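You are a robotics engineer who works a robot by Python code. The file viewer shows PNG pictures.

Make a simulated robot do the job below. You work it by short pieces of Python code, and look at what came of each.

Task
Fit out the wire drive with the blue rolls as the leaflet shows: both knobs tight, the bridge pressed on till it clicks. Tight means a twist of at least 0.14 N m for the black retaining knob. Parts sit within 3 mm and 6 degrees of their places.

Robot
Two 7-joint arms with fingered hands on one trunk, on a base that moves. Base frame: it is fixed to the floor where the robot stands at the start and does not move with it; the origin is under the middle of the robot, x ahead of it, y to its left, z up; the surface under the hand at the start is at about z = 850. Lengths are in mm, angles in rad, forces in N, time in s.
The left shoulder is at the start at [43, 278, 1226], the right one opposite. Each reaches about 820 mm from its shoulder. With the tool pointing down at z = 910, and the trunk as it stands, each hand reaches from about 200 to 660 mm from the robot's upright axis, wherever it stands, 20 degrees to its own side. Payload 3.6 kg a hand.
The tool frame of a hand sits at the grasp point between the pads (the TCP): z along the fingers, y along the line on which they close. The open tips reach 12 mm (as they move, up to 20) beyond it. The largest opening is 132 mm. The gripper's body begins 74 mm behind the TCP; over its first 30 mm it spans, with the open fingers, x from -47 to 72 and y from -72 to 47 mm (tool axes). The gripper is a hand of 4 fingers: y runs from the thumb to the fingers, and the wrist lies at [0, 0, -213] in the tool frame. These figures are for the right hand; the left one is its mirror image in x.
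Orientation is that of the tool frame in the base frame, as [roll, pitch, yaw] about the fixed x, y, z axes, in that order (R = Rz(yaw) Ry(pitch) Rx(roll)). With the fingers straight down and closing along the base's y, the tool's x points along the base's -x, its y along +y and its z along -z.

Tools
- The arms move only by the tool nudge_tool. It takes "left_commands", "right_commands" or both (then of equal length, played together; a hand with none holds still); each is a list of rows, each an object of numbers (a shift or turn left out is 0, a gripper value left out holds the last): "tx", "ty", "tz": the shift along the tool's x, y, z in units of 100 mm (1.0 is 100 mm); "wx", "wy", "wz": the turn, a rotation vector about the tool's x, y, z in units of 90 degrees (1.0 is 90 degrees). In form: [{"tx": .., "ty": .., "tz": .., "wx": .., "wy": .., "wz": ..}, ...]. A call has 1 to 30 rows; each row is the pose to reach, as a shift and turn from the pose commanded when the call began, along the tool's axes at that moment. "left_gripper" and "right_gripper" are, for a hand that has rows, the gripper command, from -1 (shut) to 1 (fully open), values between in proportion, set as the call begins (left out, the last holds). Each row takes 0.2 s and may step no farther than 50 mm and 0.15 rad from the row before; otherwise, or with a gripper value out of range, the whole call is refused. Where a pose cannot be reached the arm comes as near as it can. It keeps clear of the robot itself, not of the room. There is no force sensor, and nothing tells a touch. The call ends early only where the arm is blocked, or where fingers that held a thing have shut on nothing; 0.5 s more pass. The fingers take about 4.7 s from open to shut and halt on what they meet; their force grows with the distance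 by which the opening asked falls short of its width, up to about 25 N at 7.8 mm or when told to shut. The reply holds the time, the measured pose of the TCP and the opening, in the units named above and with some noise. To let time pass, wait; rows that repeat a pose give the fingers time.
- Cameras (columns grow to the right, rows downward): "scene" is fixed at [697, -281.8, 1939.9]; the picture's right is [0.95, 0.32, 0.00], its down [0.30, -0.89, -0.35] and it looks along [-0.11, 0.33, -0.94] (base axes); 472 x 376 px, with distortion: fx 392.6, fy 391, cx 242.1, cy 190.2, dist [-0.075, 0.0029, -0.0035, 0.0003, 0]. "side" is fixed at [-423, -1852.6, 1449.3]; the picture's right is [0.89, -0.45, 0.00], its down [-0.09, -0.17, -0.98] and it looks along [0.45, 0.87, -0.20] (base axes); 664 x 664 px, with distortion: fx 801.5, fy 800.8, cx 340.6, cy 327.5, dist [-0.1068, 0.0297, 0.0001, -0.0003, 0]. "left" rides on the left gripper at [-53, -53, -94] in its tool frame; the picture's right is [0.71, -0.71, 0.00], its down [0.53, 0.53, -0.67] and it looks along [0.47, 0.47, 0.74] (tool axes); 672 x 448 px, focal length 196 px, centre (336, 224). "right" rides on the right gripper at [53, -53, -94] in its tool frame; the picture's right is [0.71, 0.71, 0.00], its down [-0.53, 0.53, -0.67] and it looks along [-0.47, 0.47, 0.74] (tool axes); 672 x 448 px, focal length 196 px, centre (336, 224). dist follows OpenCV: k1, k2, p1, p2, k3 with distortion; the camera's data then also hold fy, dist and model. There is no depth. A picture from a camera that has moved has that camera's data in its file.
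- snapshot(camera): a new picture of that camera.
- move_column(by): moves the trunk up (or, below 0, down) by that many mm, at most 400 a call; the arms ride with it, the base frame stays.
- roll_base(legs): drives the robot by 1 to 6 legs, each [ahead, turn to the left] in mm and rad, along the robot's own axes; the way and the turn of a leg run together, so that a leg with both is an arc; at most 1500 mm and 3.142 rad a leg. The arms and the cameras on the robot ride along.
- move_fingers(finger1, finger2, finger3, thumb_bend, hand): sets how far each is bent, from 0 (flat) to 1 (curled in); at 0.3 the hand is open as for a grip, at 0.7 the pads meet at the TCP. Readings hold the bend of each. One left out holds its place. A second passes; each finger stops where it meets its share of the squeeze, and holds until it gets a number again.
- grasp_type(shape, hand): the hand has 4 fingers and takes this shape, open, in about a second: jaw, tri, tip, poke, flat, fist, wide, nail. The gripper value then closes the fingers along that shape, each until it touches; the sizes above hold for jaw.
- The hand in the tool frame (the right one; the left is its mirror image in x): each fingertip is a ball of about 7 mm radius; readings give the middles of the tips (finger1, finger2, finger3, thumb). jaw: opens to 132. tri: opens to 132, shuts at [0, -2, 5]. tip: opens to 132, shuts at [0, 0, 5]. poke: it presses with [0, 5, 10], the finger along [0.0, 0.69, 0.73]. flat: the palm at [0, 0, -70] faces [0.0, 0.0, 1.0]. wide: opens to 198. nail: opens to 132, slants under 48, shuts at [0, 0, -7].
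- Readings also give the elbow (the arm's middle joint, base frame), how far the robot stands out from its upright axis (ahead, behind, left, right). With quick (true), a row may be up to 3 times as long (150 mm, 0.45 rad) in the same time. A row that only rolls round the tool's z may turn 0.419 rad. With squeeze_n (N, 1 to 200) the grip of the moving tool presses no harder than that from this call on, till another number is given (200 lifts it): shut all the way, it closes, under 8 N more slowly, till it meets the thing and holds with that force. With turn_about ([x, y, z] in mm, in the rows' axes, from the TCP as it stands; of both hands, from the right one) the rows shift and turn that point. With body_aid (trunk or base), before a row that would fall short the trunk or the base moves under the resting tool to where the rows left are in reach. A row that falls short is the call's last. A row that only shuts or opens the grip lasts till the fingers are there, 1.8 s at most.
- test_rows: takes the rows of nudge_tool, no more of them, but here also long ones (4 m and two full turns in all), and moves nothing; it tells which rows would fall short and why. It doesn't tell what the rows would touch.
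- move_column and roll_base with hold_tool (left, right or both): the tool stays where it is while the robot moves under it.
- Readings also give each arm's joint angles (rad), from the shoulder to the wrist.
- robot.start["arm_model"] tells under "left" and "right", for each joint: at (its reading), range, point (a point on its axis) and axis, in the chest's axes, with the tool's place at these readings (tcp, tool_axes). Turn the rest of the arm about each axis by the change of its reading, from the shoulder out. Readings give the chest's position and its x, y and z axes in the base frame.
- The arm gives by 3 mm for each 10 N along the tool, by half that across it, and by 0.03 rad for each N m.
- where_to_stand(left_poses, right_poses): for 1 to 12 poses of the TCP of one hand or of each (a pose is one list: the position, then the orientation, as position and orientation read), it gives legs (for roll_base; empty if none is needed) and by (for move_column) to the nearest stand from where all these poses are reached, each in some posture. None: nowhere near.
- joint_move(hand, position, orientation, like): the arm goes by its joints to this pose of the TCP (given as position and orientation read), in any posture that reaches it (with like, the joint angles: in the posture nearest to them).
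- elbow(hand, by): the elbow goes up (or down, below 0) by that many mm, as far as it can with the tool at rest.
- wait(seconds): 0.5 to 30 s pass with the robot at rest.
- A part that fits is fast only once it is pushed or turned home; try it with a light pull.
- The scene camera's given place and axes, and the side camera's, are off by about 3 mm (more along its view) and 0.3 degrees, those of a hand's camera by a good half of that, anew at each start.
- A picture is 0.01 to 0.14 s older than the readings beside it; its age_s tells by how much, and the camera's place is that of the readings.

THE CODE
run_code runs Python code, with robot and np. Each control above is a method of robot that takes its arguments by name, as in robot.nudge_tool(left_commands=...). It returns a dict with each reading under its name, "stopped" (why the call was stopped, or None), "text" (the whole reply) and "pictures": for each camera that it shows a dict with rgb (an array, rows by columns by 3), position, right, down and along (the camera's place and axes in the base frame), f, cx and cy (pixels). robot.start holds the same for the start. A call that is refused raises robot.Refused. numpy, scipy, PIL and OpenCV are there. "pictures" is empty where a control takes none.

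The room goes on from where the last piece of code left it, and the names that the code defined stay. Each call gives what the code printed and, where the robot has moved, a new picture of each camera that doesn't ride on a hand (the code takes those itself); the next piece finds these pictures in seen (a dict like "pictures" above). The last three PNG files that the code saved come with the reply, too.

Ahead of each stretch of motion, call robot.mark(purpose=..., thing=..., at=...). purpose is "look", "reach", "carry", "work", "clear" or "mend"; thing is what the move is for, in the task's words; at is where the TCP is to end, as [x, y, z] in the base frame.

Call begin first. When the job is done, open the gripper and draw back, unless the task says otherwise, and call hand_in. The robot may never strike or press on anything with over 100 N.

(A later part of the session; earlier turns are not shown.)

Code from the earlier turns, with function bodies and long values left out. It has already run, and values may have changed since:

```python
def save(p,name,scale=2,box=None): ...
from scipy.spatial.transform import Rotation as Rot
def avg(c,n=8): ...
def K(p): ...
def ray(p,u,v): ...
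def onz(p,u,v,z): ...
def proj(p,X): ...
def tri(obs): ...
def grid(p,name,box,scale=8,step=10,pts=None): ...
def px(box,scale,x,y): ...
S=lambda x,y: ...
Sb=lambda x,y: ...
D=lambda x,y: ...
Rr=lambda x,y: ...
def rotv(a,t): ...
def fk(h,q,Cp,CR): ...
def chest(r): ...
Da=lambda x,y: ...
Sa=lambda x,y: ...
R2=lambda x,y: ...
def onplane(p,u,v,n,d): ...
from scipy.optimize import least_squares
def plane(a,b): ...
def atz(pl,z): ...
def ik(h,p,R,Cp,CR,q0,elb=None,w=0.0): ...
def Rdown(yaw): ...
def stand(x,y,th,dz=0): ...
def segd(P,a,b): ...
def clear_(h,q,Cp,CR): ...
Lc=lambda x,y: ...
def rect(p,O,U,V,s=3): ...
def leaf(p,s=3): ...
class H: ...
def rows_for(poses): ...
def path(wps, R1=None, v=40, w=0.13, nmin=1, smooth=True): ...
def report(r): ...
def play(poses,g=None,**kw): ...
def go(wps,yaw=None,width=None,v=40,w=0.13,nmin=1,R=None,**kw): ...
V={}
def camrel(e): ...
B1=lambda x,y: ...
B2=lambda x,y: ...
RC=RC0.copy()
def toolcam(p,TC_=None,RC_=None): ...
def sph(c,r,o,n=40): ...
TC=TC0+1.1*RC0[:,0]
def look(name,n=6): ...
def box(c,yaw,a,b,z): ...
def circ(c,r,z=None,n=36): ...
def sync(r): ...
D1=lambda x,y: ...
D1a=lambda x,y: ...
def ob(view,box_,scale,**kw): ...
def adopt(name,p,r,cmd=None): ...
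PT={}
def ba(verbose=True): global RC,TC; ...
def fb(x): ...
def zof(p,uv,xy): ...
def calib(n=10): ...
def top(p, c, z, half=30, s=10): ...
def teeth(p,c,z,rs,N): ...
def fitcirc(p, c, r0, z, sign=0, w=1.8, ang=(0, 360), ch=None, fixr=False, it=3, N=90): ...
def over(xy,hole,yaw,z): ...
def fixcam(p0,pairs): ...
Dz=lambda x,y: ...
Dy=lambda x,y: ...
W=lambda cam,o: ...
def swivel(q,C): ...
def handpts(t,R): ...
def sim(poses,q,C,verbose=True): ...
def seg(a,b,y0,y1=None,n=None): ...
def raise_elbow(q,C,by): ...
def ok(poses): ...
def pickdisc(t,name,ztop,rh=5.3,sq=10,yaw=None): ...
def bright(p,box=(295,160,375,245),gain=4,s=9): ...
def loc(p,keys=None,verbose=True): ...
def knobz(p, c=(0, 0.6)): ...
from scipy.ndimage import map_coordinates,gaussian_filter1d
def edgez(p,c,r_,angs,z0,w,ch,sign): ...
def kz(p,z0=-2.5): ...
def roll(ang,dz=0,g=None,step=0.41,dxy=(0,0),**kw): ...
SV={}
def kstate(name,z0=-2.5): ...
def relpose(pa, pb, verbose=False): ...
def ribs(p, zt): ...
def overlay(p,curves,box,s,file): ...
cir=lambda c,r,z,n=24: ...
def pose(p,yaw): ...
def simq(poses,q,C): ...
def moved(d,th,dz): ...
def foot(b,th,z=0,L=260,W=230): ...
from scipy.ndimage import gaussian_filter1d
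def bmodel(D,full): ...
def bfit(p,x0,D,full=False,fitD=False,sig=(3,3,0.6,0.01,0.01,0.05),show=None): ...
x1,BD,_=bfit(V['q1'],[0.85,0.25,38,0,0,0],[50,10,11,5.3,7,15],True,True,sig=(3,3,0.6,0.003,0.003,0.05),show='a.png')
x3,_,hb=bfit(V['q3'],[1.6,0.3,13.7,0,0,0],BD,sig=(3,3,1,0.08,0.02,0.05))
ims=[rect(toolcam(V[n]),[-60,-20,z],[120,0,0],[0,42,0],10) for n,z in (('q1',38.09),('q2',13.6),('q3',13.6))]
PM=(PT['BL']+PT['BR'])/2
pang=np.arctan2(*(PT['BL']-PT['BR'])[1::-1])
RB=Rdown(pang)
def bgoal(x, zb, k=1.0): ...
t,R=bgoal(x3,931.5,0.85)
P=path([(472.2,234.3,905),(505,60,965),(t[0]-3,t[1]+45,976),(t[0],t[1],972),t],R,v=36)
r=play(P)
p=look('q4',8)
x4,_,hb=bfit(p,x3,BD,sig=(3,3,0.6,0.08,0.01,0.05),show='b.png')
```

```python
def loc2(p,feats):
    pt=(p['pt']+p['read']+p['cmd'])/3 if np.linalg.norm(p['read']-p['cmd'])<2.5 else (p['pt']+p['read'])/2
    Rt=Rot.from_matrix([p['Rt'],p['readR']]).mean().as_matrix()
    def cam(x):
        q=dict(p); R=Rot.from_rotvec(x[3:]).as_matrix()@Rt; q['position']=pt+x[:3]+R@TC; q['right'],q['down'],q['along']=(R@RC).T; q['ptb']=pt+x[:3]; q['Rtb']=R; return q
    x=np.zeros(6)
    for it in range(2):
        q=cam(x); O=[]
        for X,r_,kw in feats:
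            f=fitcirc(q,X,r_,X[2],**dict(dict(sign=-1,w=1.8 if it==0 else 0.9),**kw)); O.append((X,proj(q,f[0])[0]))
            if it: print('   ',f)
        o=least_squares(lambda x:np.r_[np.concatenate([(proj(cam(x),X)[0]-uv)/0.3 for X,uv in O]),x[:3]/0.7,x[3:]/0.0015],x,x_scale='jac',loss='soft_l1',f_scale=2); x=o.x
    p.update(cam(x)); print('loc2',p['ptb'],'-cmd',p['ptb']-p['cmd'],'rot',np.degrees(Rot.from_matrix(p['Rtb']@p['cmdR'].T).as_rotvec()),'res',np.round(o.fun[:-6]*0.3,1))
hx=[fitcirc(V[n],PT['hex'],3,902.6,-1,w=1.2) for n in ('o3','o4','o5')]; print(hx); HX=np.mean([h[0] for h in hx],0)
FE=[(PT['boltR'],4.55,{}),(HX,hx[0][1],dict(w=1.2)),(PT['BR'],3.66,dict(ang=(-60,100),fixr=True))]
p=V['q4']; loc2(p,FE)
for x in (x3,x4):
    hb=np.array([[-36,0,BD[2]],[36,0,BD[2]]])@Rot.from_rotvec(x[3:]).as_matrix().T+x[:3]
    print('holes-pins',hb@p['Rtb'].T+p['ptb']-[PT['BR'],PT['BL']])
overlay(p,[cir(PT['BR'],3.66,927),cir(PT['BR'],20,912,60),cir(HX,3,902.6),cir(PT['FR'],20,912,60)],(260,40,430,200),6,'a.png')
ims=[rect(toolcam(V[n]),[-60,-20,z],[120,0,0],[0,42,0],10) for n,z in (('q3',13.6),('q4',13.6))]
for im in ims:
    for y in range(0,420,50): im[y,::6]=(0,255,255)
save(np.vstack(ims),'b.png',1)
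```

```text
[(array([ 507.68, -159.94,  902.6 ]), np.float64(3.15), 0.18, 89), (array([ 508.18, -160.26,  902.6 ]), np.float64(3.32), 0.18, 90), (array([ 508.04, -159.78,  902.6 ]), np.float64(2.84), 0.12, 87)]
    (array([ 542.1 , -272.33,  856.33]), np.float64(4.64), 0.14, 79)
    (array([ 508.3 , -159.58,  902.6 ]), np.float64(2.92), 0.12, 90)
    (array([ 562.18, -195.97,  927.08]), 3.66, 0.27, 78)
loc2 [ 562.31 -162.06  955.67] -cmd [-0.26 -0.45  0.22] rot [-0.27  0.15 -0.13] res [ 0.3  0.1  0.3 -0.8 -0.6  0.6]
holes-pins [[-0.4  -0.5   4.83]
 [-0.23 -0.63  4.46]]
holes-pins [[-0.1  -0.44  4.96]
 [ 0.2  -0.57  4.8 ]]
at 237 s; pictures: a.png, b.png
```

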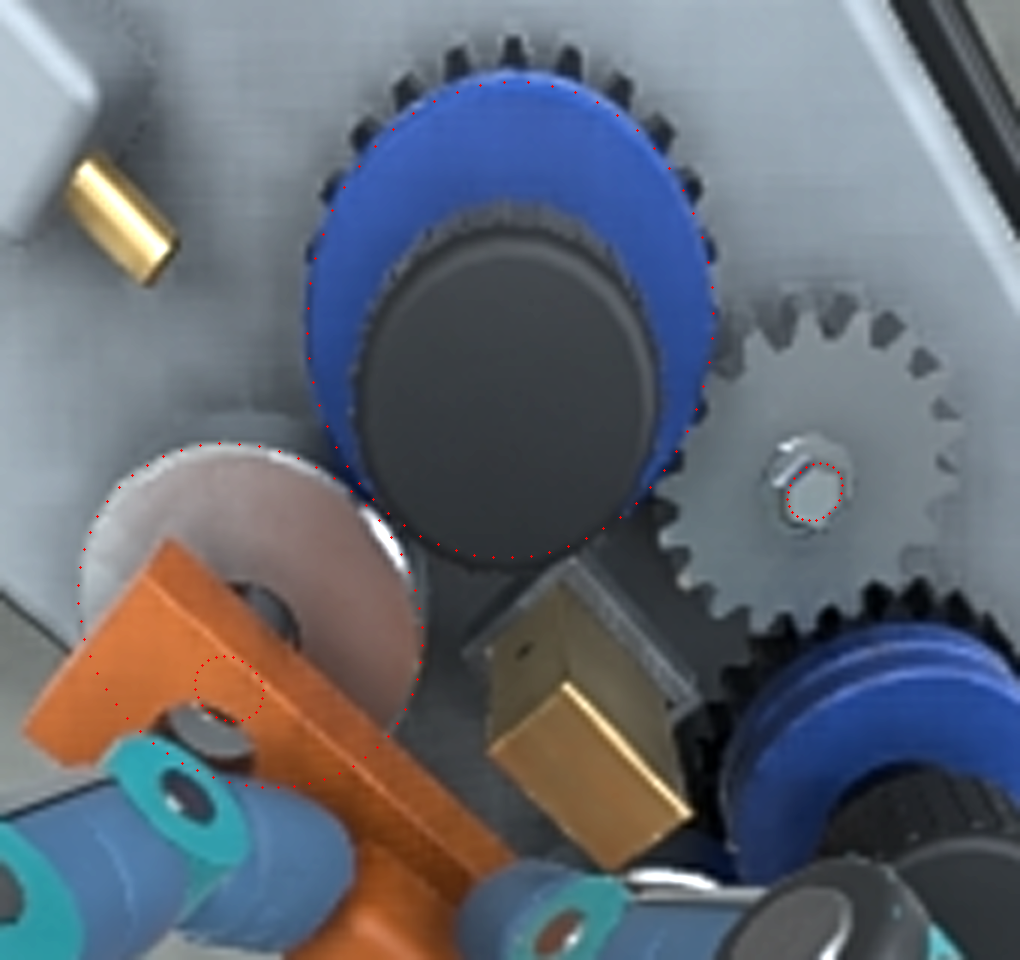

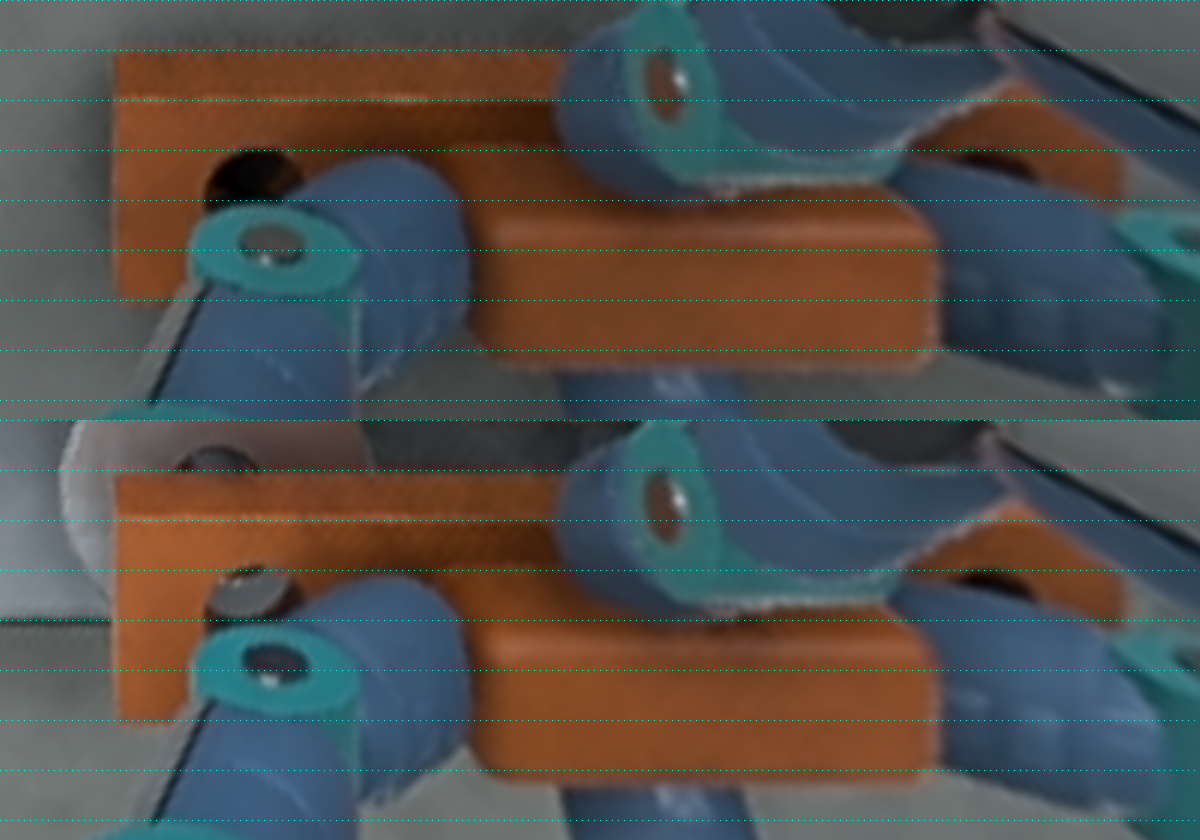

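```python
FE=[(PT['boltR'],4.55,{}),(np.r_[508.3,-159.8,902.6],3.0,dict(w=1.2))]
loc2(p,FE); err=p['ptb']-p['cmd']
xm=0.75*x4+0.25*x3
t,R=bgoal(xm,920.0,1.0); t[:2]-=0.7*err[:2]; print(t,H.p)
t1=t+[0,0,8]
P=[(t1,R),(t+[0,0,4],R),(t,R)]
r=play(P); print(r['left_fingertips'])
p=look('q5',8); loc2(p,FE)
x5,_,hb=bfit(p,x4,BD,sig=(3,3,0.6,0.08,0.01,0.05),show='b.png')
print('holes-pins',hb@p['Rtb'].T+p['ptb']-[PT['BR'],PT['BL']])
SV['q5']=avg('side',8); save(SV['q5']['rgb'][340:425,330:425],'a.png',10)
```

```text
(array([ 541.98, -272.24,  856.33]), np.float64(4.63), 0.14, 79)
    (array([ 508.34, -159.84,  902.6 ]), np.float64(2.9), 0.12, 90)
loc2 [ 562.29 -161.99  955.16] -cmd [-0.28 -0.37 -0.29] rot [-0.31  0.13 -0.17] res [-0.   0.   0.1 -0.1]
[ 563.04 -161.37  943.79] [ 562.57 -161.61  955.45]
t 238.7 stop None cmd [ 563.04 -161.37  943.79] pos [563.0, -160.6, 942.8] [3.104, -0.003, 1.576] w 20.7 q [1.353, 0.398, -1.702, 0.824, -1.428, 1.121, -1.44] elb [555.8, 104.1, 1282.5] chest z 1332.6
[[-22.2, -0.1, 4.1], [0.3, 10.5, 3.7], [24.8, -0.6, 2.6], [0.3, -10.8, 4.4]]
q5 tcp by cam [ 561.82 -161.13  943.48] -cmd [-1.22  0.23 -0.31] read-cmd [-0.04  0.77 -0.99] rot err deg [-0.09 -0.1   0.22] [ 0.01 -0.25  0.16]
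    (array([ 542.05, -272.19,  856.33]), np.float64(4.75), 0.11, 64)
    (array([ 508.26, -159.91,  902.6 ]), np.float64(3.36), 0.36, 90)
loc2 [ 562.68 -161.51  944.25] -cmd [-0.36 -0.14  0.47] rot [-0.07 -0.16  0.17] res [-0.1 -0.1  0.   0.1]
bridge [ 1.54 -0.21 12.54] deg [1.33 0.01 0.48] rms px 0.23 73 / 73 hole bottoms [[-34.45, -0.77, 23.72], [37.55, -0.17, 23.72]] 
holes-pins [[ 0.08  0.2  -6.61]
 [ 0.09  0.07 -6.44]]
at 239 s; pictures: scene, side, b.png, a.png
```

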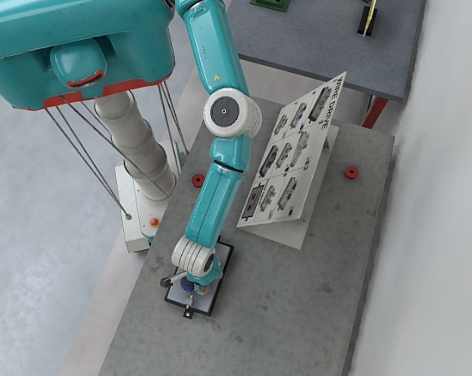

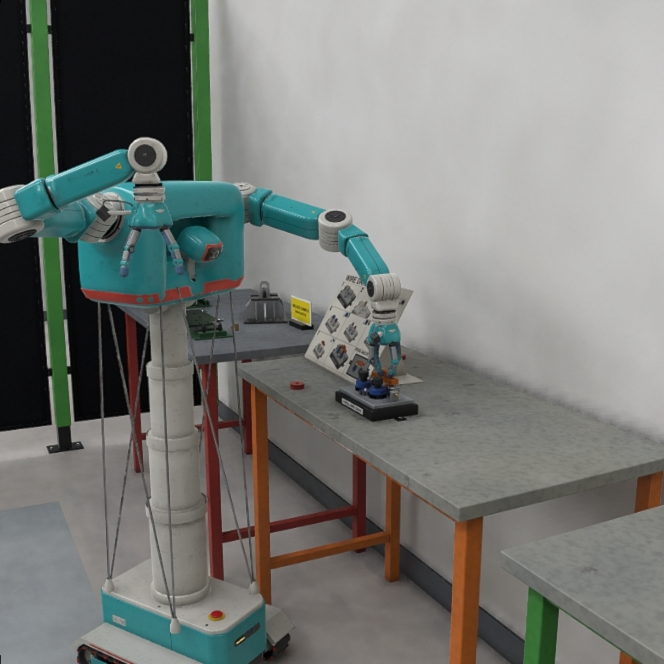

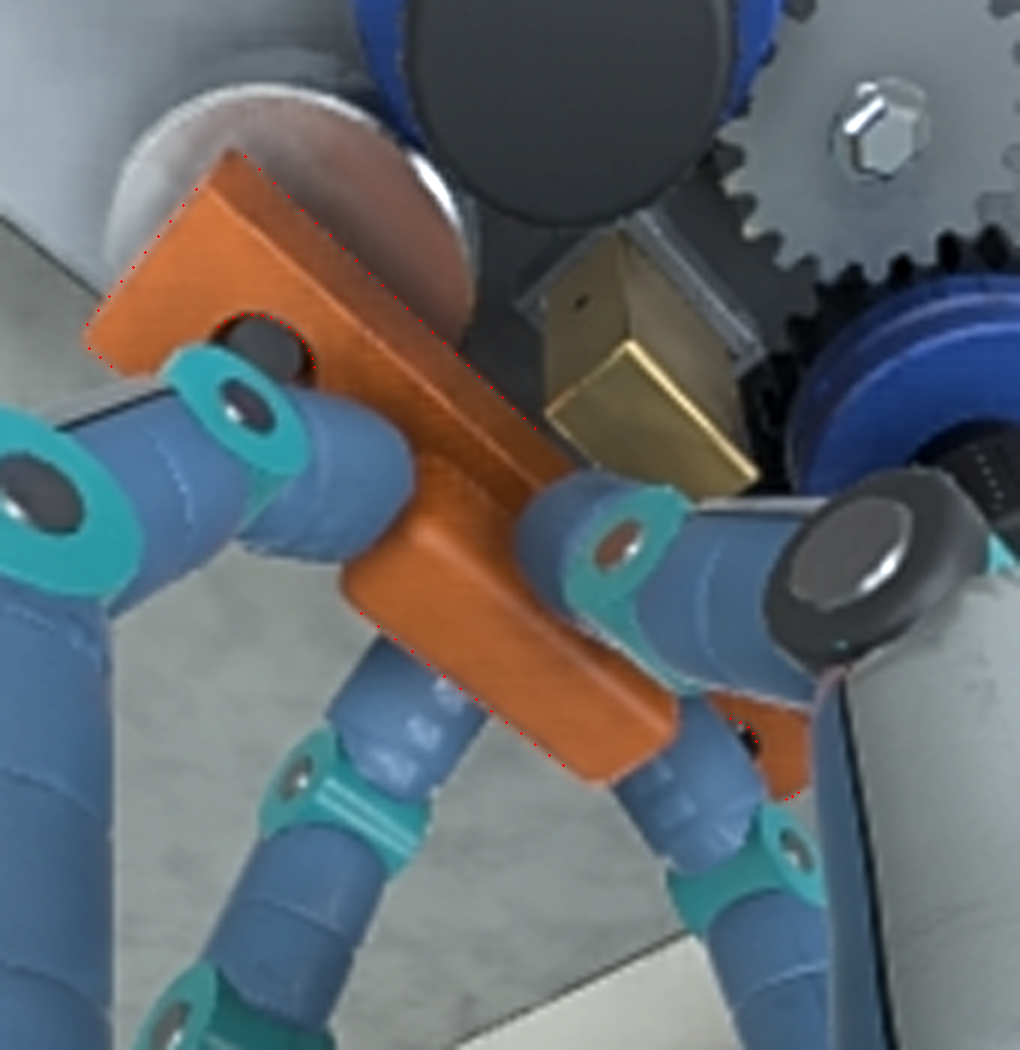

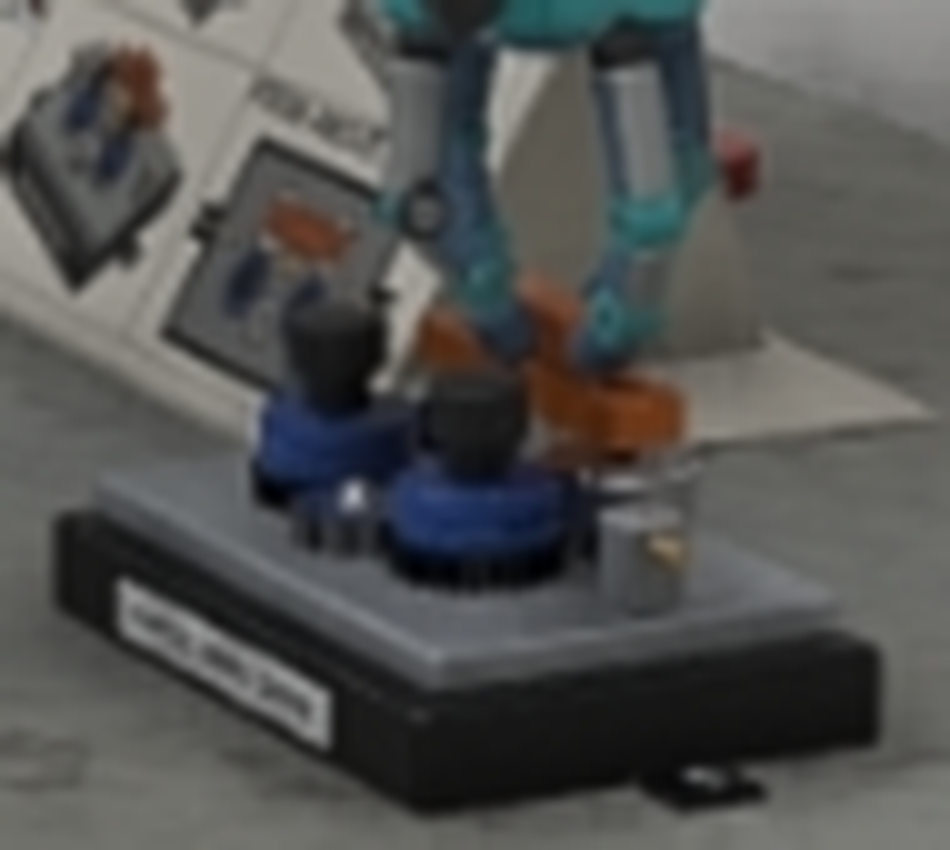

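```python
def bstate(name,x0):
    p=look(name,8)
    try: loc2(p,[FE[1]] if proj(p,PT['boltR'])[0,1]<6 else FE)
    except Exception as e: print(e); loc(p)
    d=relpose(V['q5'],p); pr=V['q5']['ptb']+p['cmd']-V['q5']['cmd']+d[0]; Rr=Rot.from_rotvec(np.radians(d[1])).as_matrix()@p['cmdR']@V['q5']['cmdR'].T@V['q5']['Rtb']
    print('rel to q5',d,'tcp',pr,'force ~',round((pr[2]-p['cmd'][2]-0.3)/0.3,1))
    x,_,hb=bfit(p,x0,BD,sig=(3,3,1.5,0.08,0.03,0.05),show='b.png')
    print('bridge underside at holes',(hb@Rr.T+pr).round(2).tolist(),'tips',H.r['left_fingertips'])
    SV[name]=avg('side',8); return p,x
robot.mark(purpose='work',thing='bridge',at=[H.p[0],H.p[1],937])
r=go(np.r_[H.p[:2],930.5],v=3.5)
p,x6=bstate('q6',x5)
save(np.hstack([SV[n]['rgb'][350:415,345:415] for n in ('q5','q6')]),'a.png',10)
```

```text
t 240.2 stop None cmd [ 563.04 -161.37  930.5 ] pos [562.7, -162.0, 936.9] [3.106, 0.003, 1.579] w 20.6 q [1.337, 0.38, -1.7, 0.789, -1.429, 1.112, -1.457] elb [551.6, 102.4, 1277.6] chest z 1332.6
q6 tcp by cam [ 562.71 -162.66  937.1 ] -cmd [-0.33 -1.29  6.6 ] read-cmd [-0.34 -0.63  6.4 ] rot err deg [-0.37 -0.29  0.24] [-0.33 -0.14  0.33]
    (array([ 541.9 , -272.2 ,  856.33]), np.float64(4.7), 0.14, 64)
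    (array([ 508.41, -159.87,  902.6 ]), np.float64(2.99), 0.2, 89)
loc2 [ 562.46 -161.97  937.69] -cmd [-0.58 -0.61  7.19] rot [-0.36 -0.23  0.34] res [-0.2  0.1  0.2 -0.1]
rel to q5 (array([ 0.1 , -0.1 ,  7.27]), array([-0.31, -0.05,  0.04])) tcp [ 562.78 -161.6   938.24] force ~ 24.8
bridge [ 1.68 -0.25 12.24] deg [ 2.85 -0.1   0.45] rms px 0.25 73 / 73 hole bottoms [[-34.34, -1.09, 23.34], [37.66, -0.52, 23.48]] 
bridge underside at holes [[562.75, -196.04, 915.01], [562.89, -124.04, 914.61]] tips [[-22.2, -0.1, 4.1], [0.3, 10.5, 3.7], [24.8, -0.6, 2.6], [0.8, -11.5, 4.6]]
at 240 s; pictures: scene, side, b.png, a.png
```

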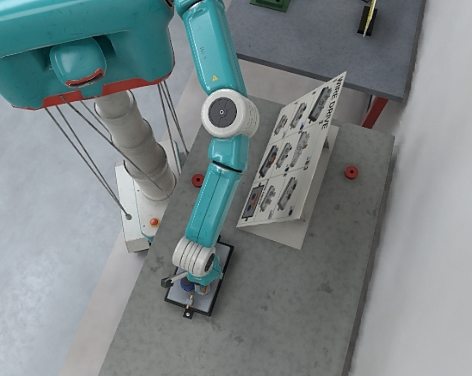

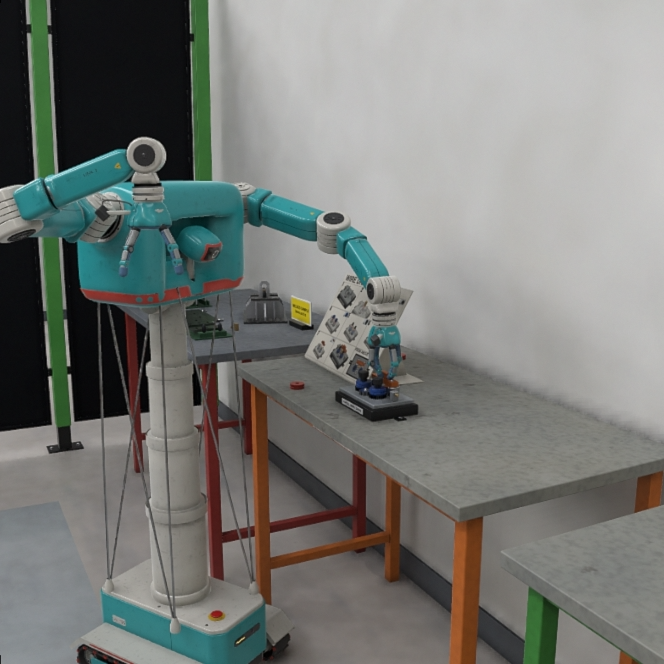

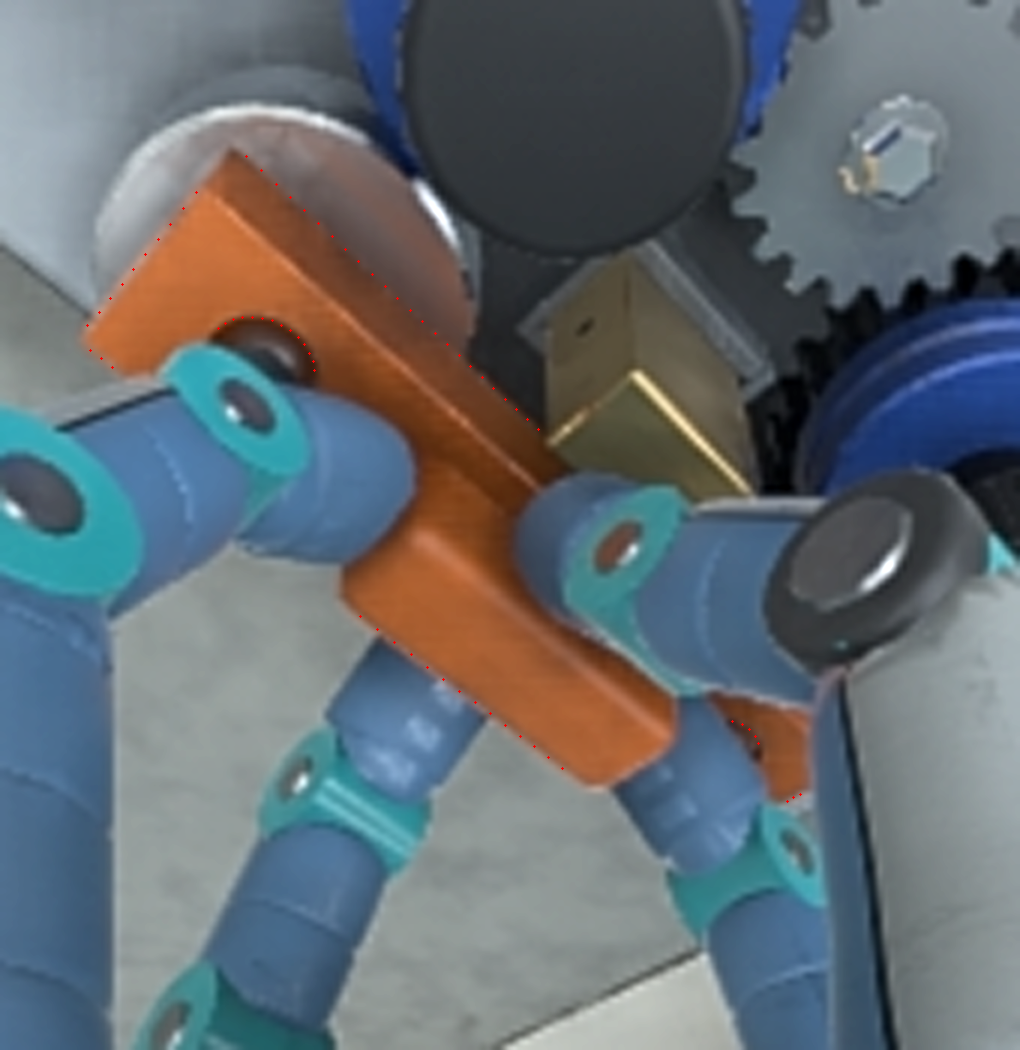

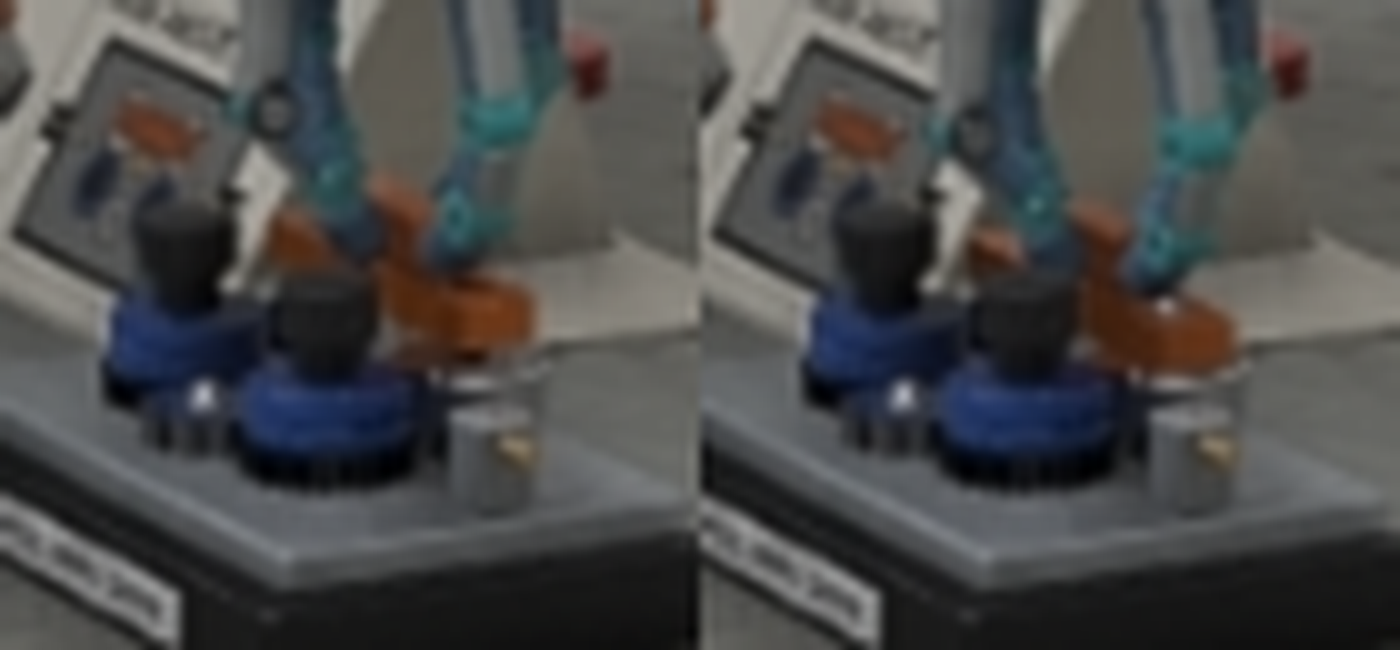

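```python
r=go(np.r_[H.p[:2],924.0],v=2.5)
p,x7=bstate('q7',x6)
save(np.hstack([SV[n]['rgb'][350:415,345:415] for n in ('q6','q7')]),'a.png',10)
```

```text
t 241.1 stop None cmd [ 563.04 -161.37  924.  ] pos [562.6, -162.2, 936.5] [3.105, 0.003, 1.577] w 21.3 q [1.335, 0.372, -1.698, 0.773, -1.428, 1.112, -1.464] elb [547.0, 99.3, 1273.5] chest z 1332.7
q7 tcp by cam [ 562.69 -162.86  936.64] -cmd [-0.35 -1.49 12.64] read-cmd [-0.44 -0.83 12.5 ] rot err deg [-0.53 -0.38  0.31] [-0.33 -0.19  0.22]
    (array([ 541.96, -272.19,  856.33]), np.float64(4.71), 0.14, 65)
    (array([ 508.36, -159.87,  902.6 ]), np.float64(2.96), 0.18, 89)
loc2 [ 562.75 -162.33  937.3 ] -cmd [-0.29 -0.96 13.3 ] rot [-0.45 -0.3   0.3 ] res [-0.1  0.1  0.2 -0. ]
rel to q5 (array([-1.55,  2.44,  4.18]), array([-0.7 , -0.07, -0.02])) tcp [ 561.13 -159.07  928.64] force ~ 14.5
bridge [ 1.89 -0.07 12.1 ] deg [2.89 0.13 0.58] rms px 0.33 73 / 73 hole bottoms [[-34.08, -1.01, 23.35], [37.91, -0.27, 23.2]] 
bridge underside at holes [[561.17, -193.4, 905.64], [561.54, -121.4, 905.05]] tips [[-22.2, -0.1, 4.1], [0.3, 10.5, 3.7], [24.8, -0.6, 2.6], [0.8, -11.5, 4.6]]
at 241 s; pictures: scene, side, b.png, a.png
```

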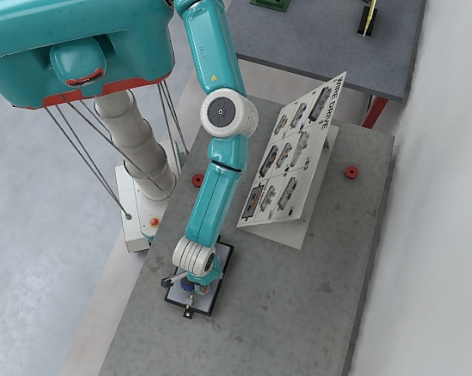

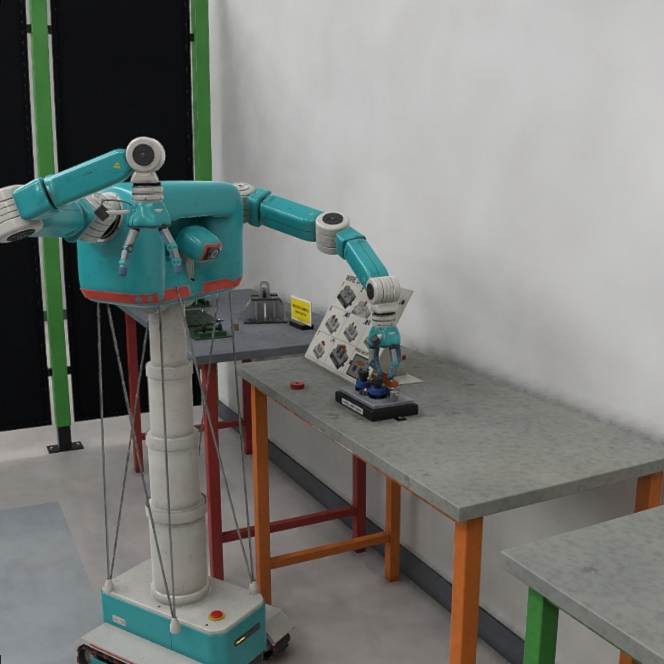

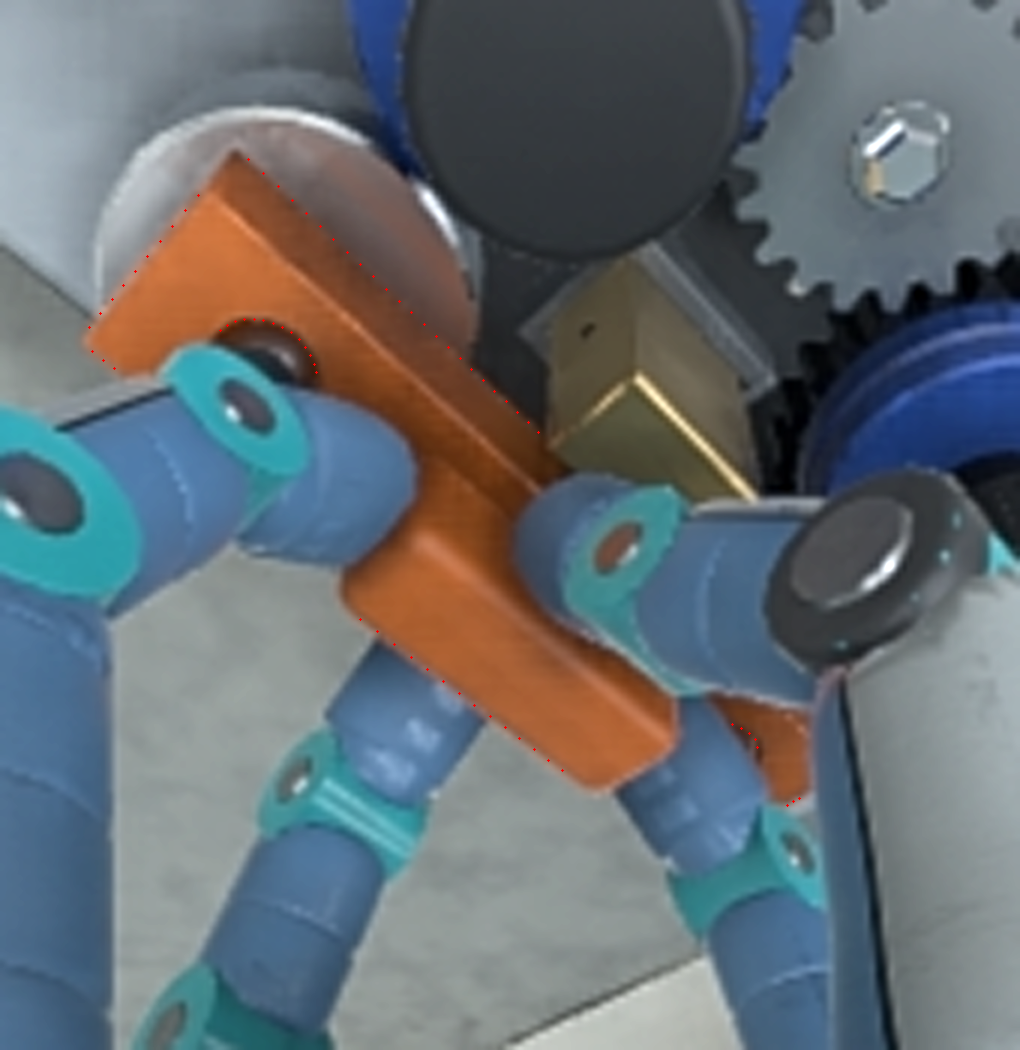

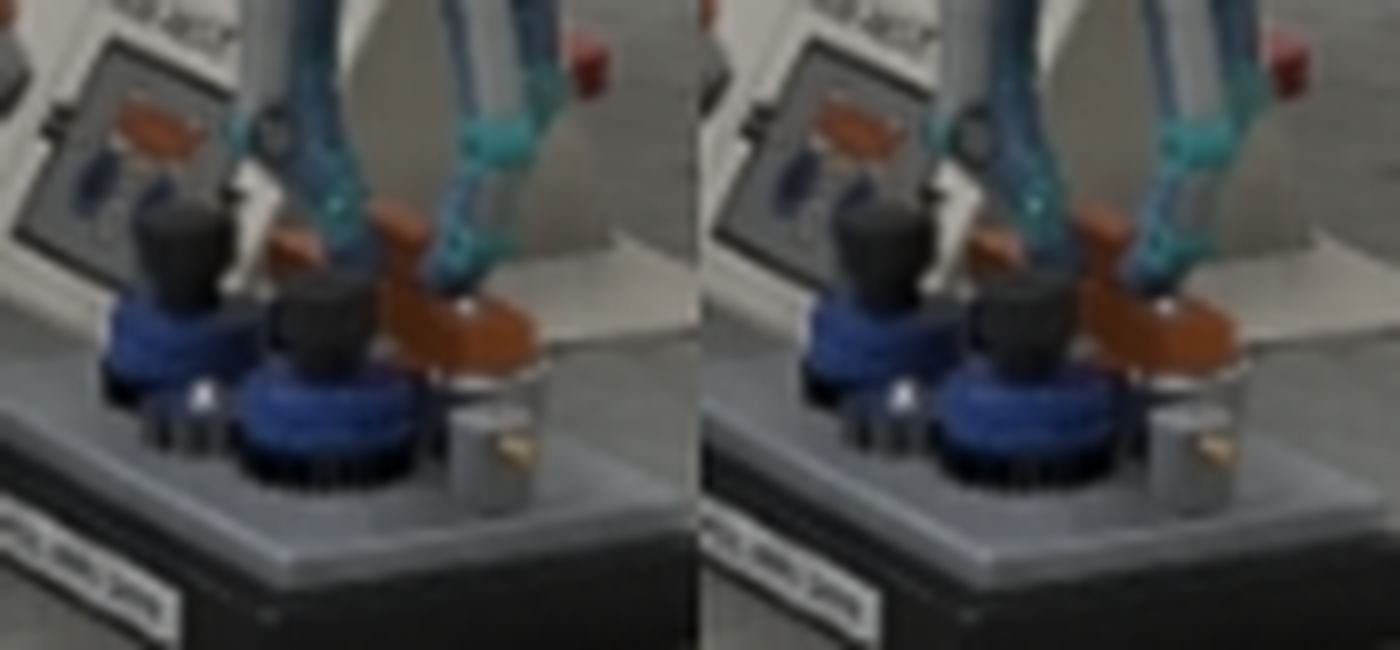

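```python
def relp(pa,pb):
    a=dict(pa);b=dict(pb)
    for q_ in (a,b): q_['cmd']=q_['ptb']; q_['cmdR']=q_['Rtb']
    d=relpose(a,b); return b['ptb']+d[0],Rot.from_rotvec(np.radians(d[1])).as_matrix()@b['Rtb']
r=go(np.r_[H.p[:2],940.2],v=5)
p=look('q8',8); loc2(p,FE); SV['q8']=avg('side',8)
for n in ('q6','q7','q8'):
    pr,Rr=relp(V['q5'],V[n]); x,_,hb=bfit(V[n],x5,BD,sig=(3,3,1.5,0.08,0.03,0.05),show='b.png' if n=='q8' else None)
    print(n,'tcp',pr,'-cmd',pr-V[n]['cmd'],'underside',(hb@Rr.T+pr).round(2).tolist())
save(np.hstack([SV[n]['rgb'][350:415,345:415] for n in ('q7','q8')]),'a.png',10)
```

```text
t 242.1 stop None cmd [ 563.04 -161.37  940.2 ] pos [562.6, -161.9, 937.2] [3.11, -0.001, 1.575] w 21.1 q [1.342, 0.389, -1.7, 0.81, -1.429, 1.115, -1.447] elb [552.9, 98.7, 1280.0] chest z 1332.0
q8 tcp by cam [ 563.44 -162.66  937.21] -cmd [ 0.4  -1.3  -2.99] read-cmd [-0.44 -0.53 -3.  ] rot err deg [-0.08 -0.03  0.18] [-0.1  0.1  0.1]
    (array([ 541.98, -272.15,  856.33]), np.float64(4.75), 0.06, 61)
    (array([ 508.39, -159.93,  902.6 ]), np.float64(3.34), 0.19, 89)
loc2 [ 562.76 -161.71  938.39] -cmd [-0.28 -0.34 -1.81] rot [-0.11  0.03  0.17] res [-0.2  0.1  0.2  0. ]
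bridge [ 1.68 -0.25 12.24] deg [ 2.85 -0.1   0.45] rms px 0.25 73 / 73 hole bottoms [[-34.34, -1.09, 23.34], [37.66, -0.52, 23.48]] 
q6 tcp [ 562.77 -161.61  938.24] -cmd [-0.26 -0.24  7.74] underside [[562.75, -196.04, 915.01], [562.89, -124.04, 914.61]]
bridge [ 1.89 -0.07 12.1 ] deg [2.88 0.13 0.59] rms px 0.33 73 / 73 hole bottoms [[-34.08, -1.01, 23.34], [37.92, -0.26, 23.2]] 
q7 tcp [ 562.75 -161.74  937.85] -cmd [-0.29 -0.38 13.85] underside [[562.88, -195.98, 914.72], [563.12, -123.98, 914.41]]
bridge [ 1.49 -0.23 12.47] deg [ 2.59 -0.2   0.31] rms px 0.28 73 / 73 hole bottoms [[-34.55, -0.92, 23.51], [37.45, -0.55, 23.77]] 
q8 tcp [ 562.74 -161.48  938.51] -cmd [-0.29 -0.11 -1.69] underside [[562.79, -196.02, 914.97], [562.82, -124.02, 914.75]]
at 242 s; pictures: scene, side, b.png, a.png
```

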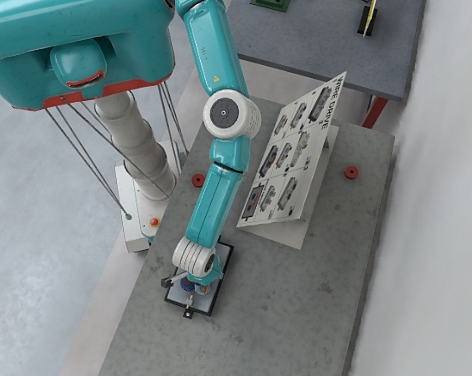

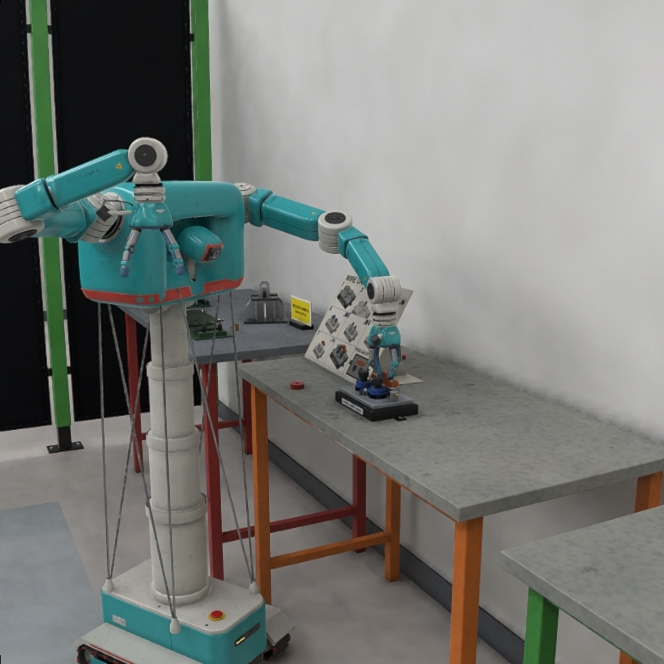

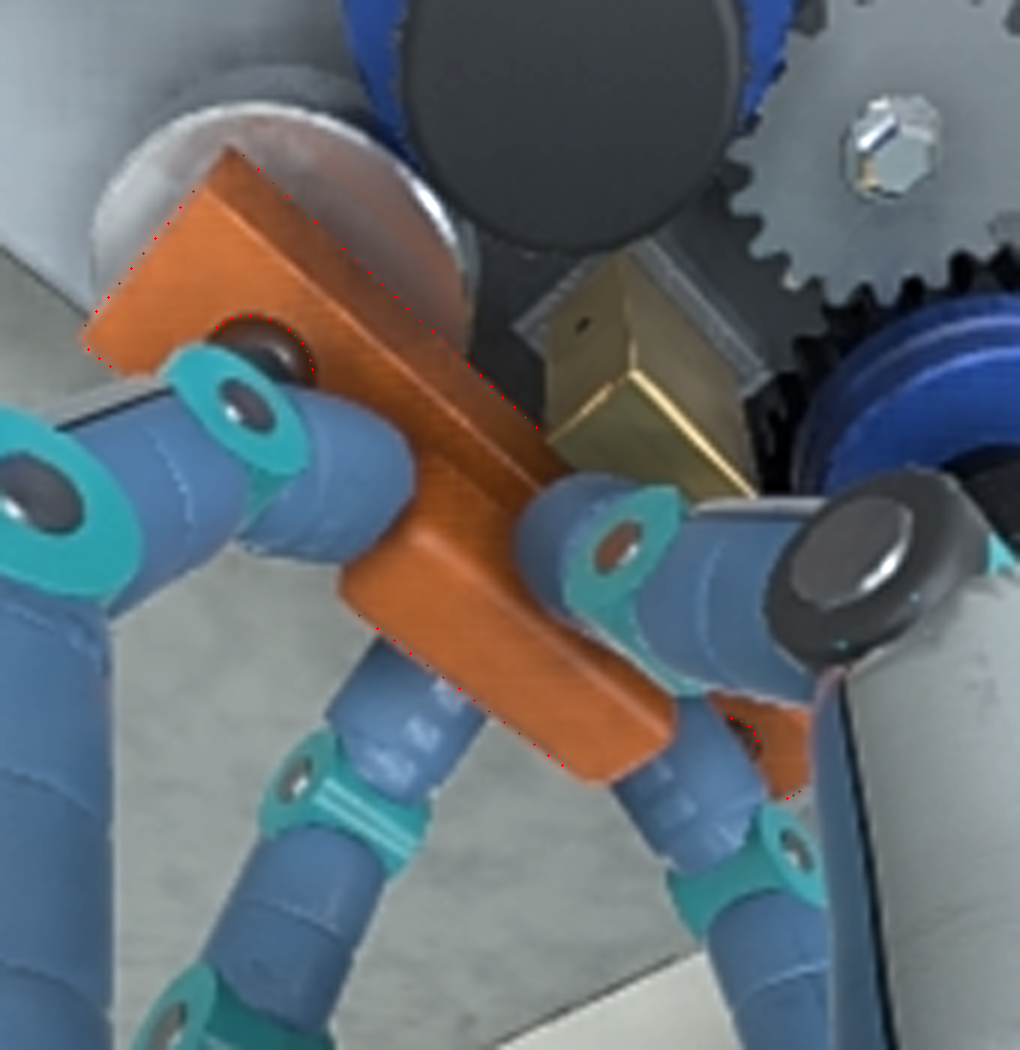

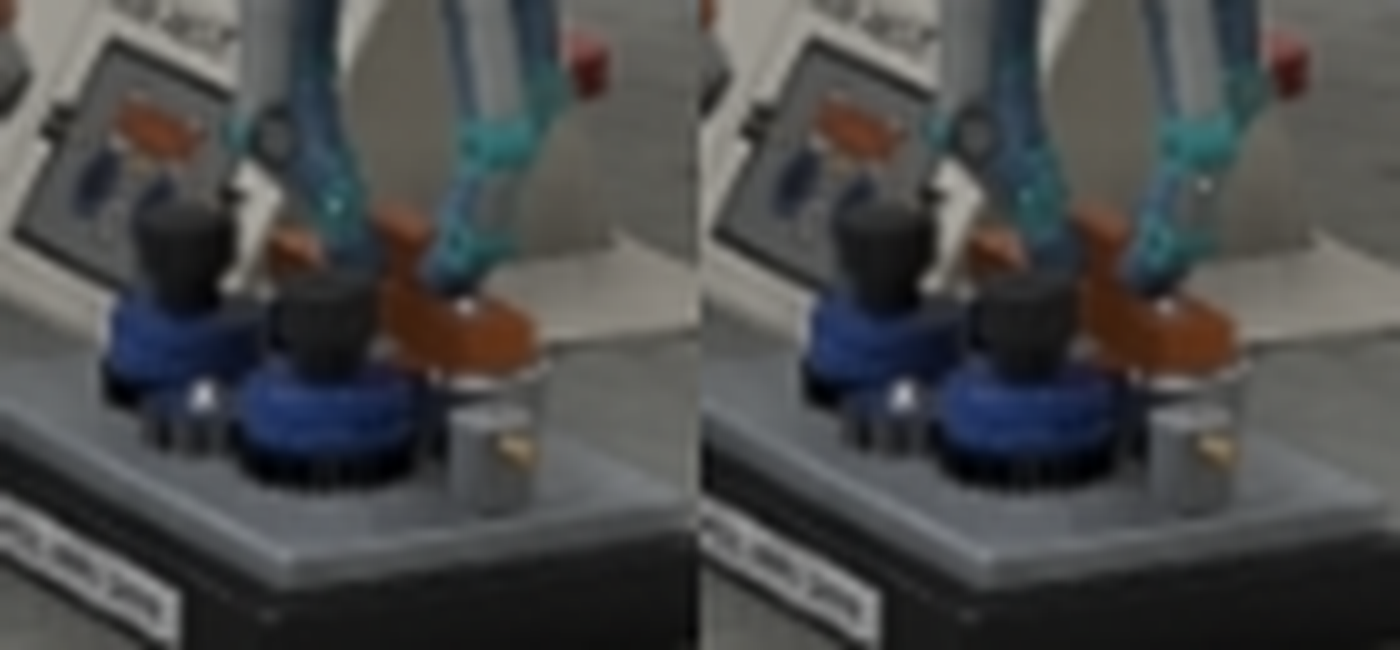

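```python
robot.mark(purpose='clear',thing='bridge',at=H.p.tolist())
r=play([(H.p,H.R)],g=48/66-1); print(r['left_fingertips'])
p=look('q9',8); loc2(p,FE); SV['q9']=avg('side',8)
pr,Rr=relp(V['q5'],p); print('tcp',pr,'-cmd',pr-p['cmd'])
save(np.hstack([SV[n]['rgb'][350:415,345:415] for n in ('q8','q9')]),'a.png',10); save(p['rgb'],'b.png',2)
```

```text
t 243.6 stop None cmd [ 563.04 -161.37  940.2 ] pos [564.2, -163.1, 941.2] [3.105, 0.0, 1.577] w 51.1 q [1.346, 0.393, -1.7, 0.813, -1.431, 1.117, -1.443] elb [553.5, 101.4, 1277.7] chest z 1333.5
[[-33.7, -0.5, 4.8], [-0.2, 30.3, 4.9], [36.6, 0.1, 4.9], [0.4, -30.5, 5.1]]
q9 tcp by cam [ 563.03 -161.82  941.72] -cmd [-0.   -0.45  1.52] read-cmd [ 1.16 -1.73  1.  ] rot err deg [-0.25 -0.09  0.2 ] [-0.16 -0.19  0.22]
    (array([ 541.93, -272.2 ,  856.33]), np.float64(4.67), 0.14, 68)
    (array([ 508.36, -159.84,  902.6 ]), np.float64(2.92), 0.12, 87)
loc2 [ 562.81 -162.29  941.39] -cmd [-0.22 -0.93  1.19] rot [-0.22 -0.15  0.24] res [-0.1  0.1  0.1 -0.1]
tcp [ 562.97 -161.59  941.98] -cmd [-0.07 -0.22  1.78]
at 244 s; pictures: scene, side, a.png, b.png
```

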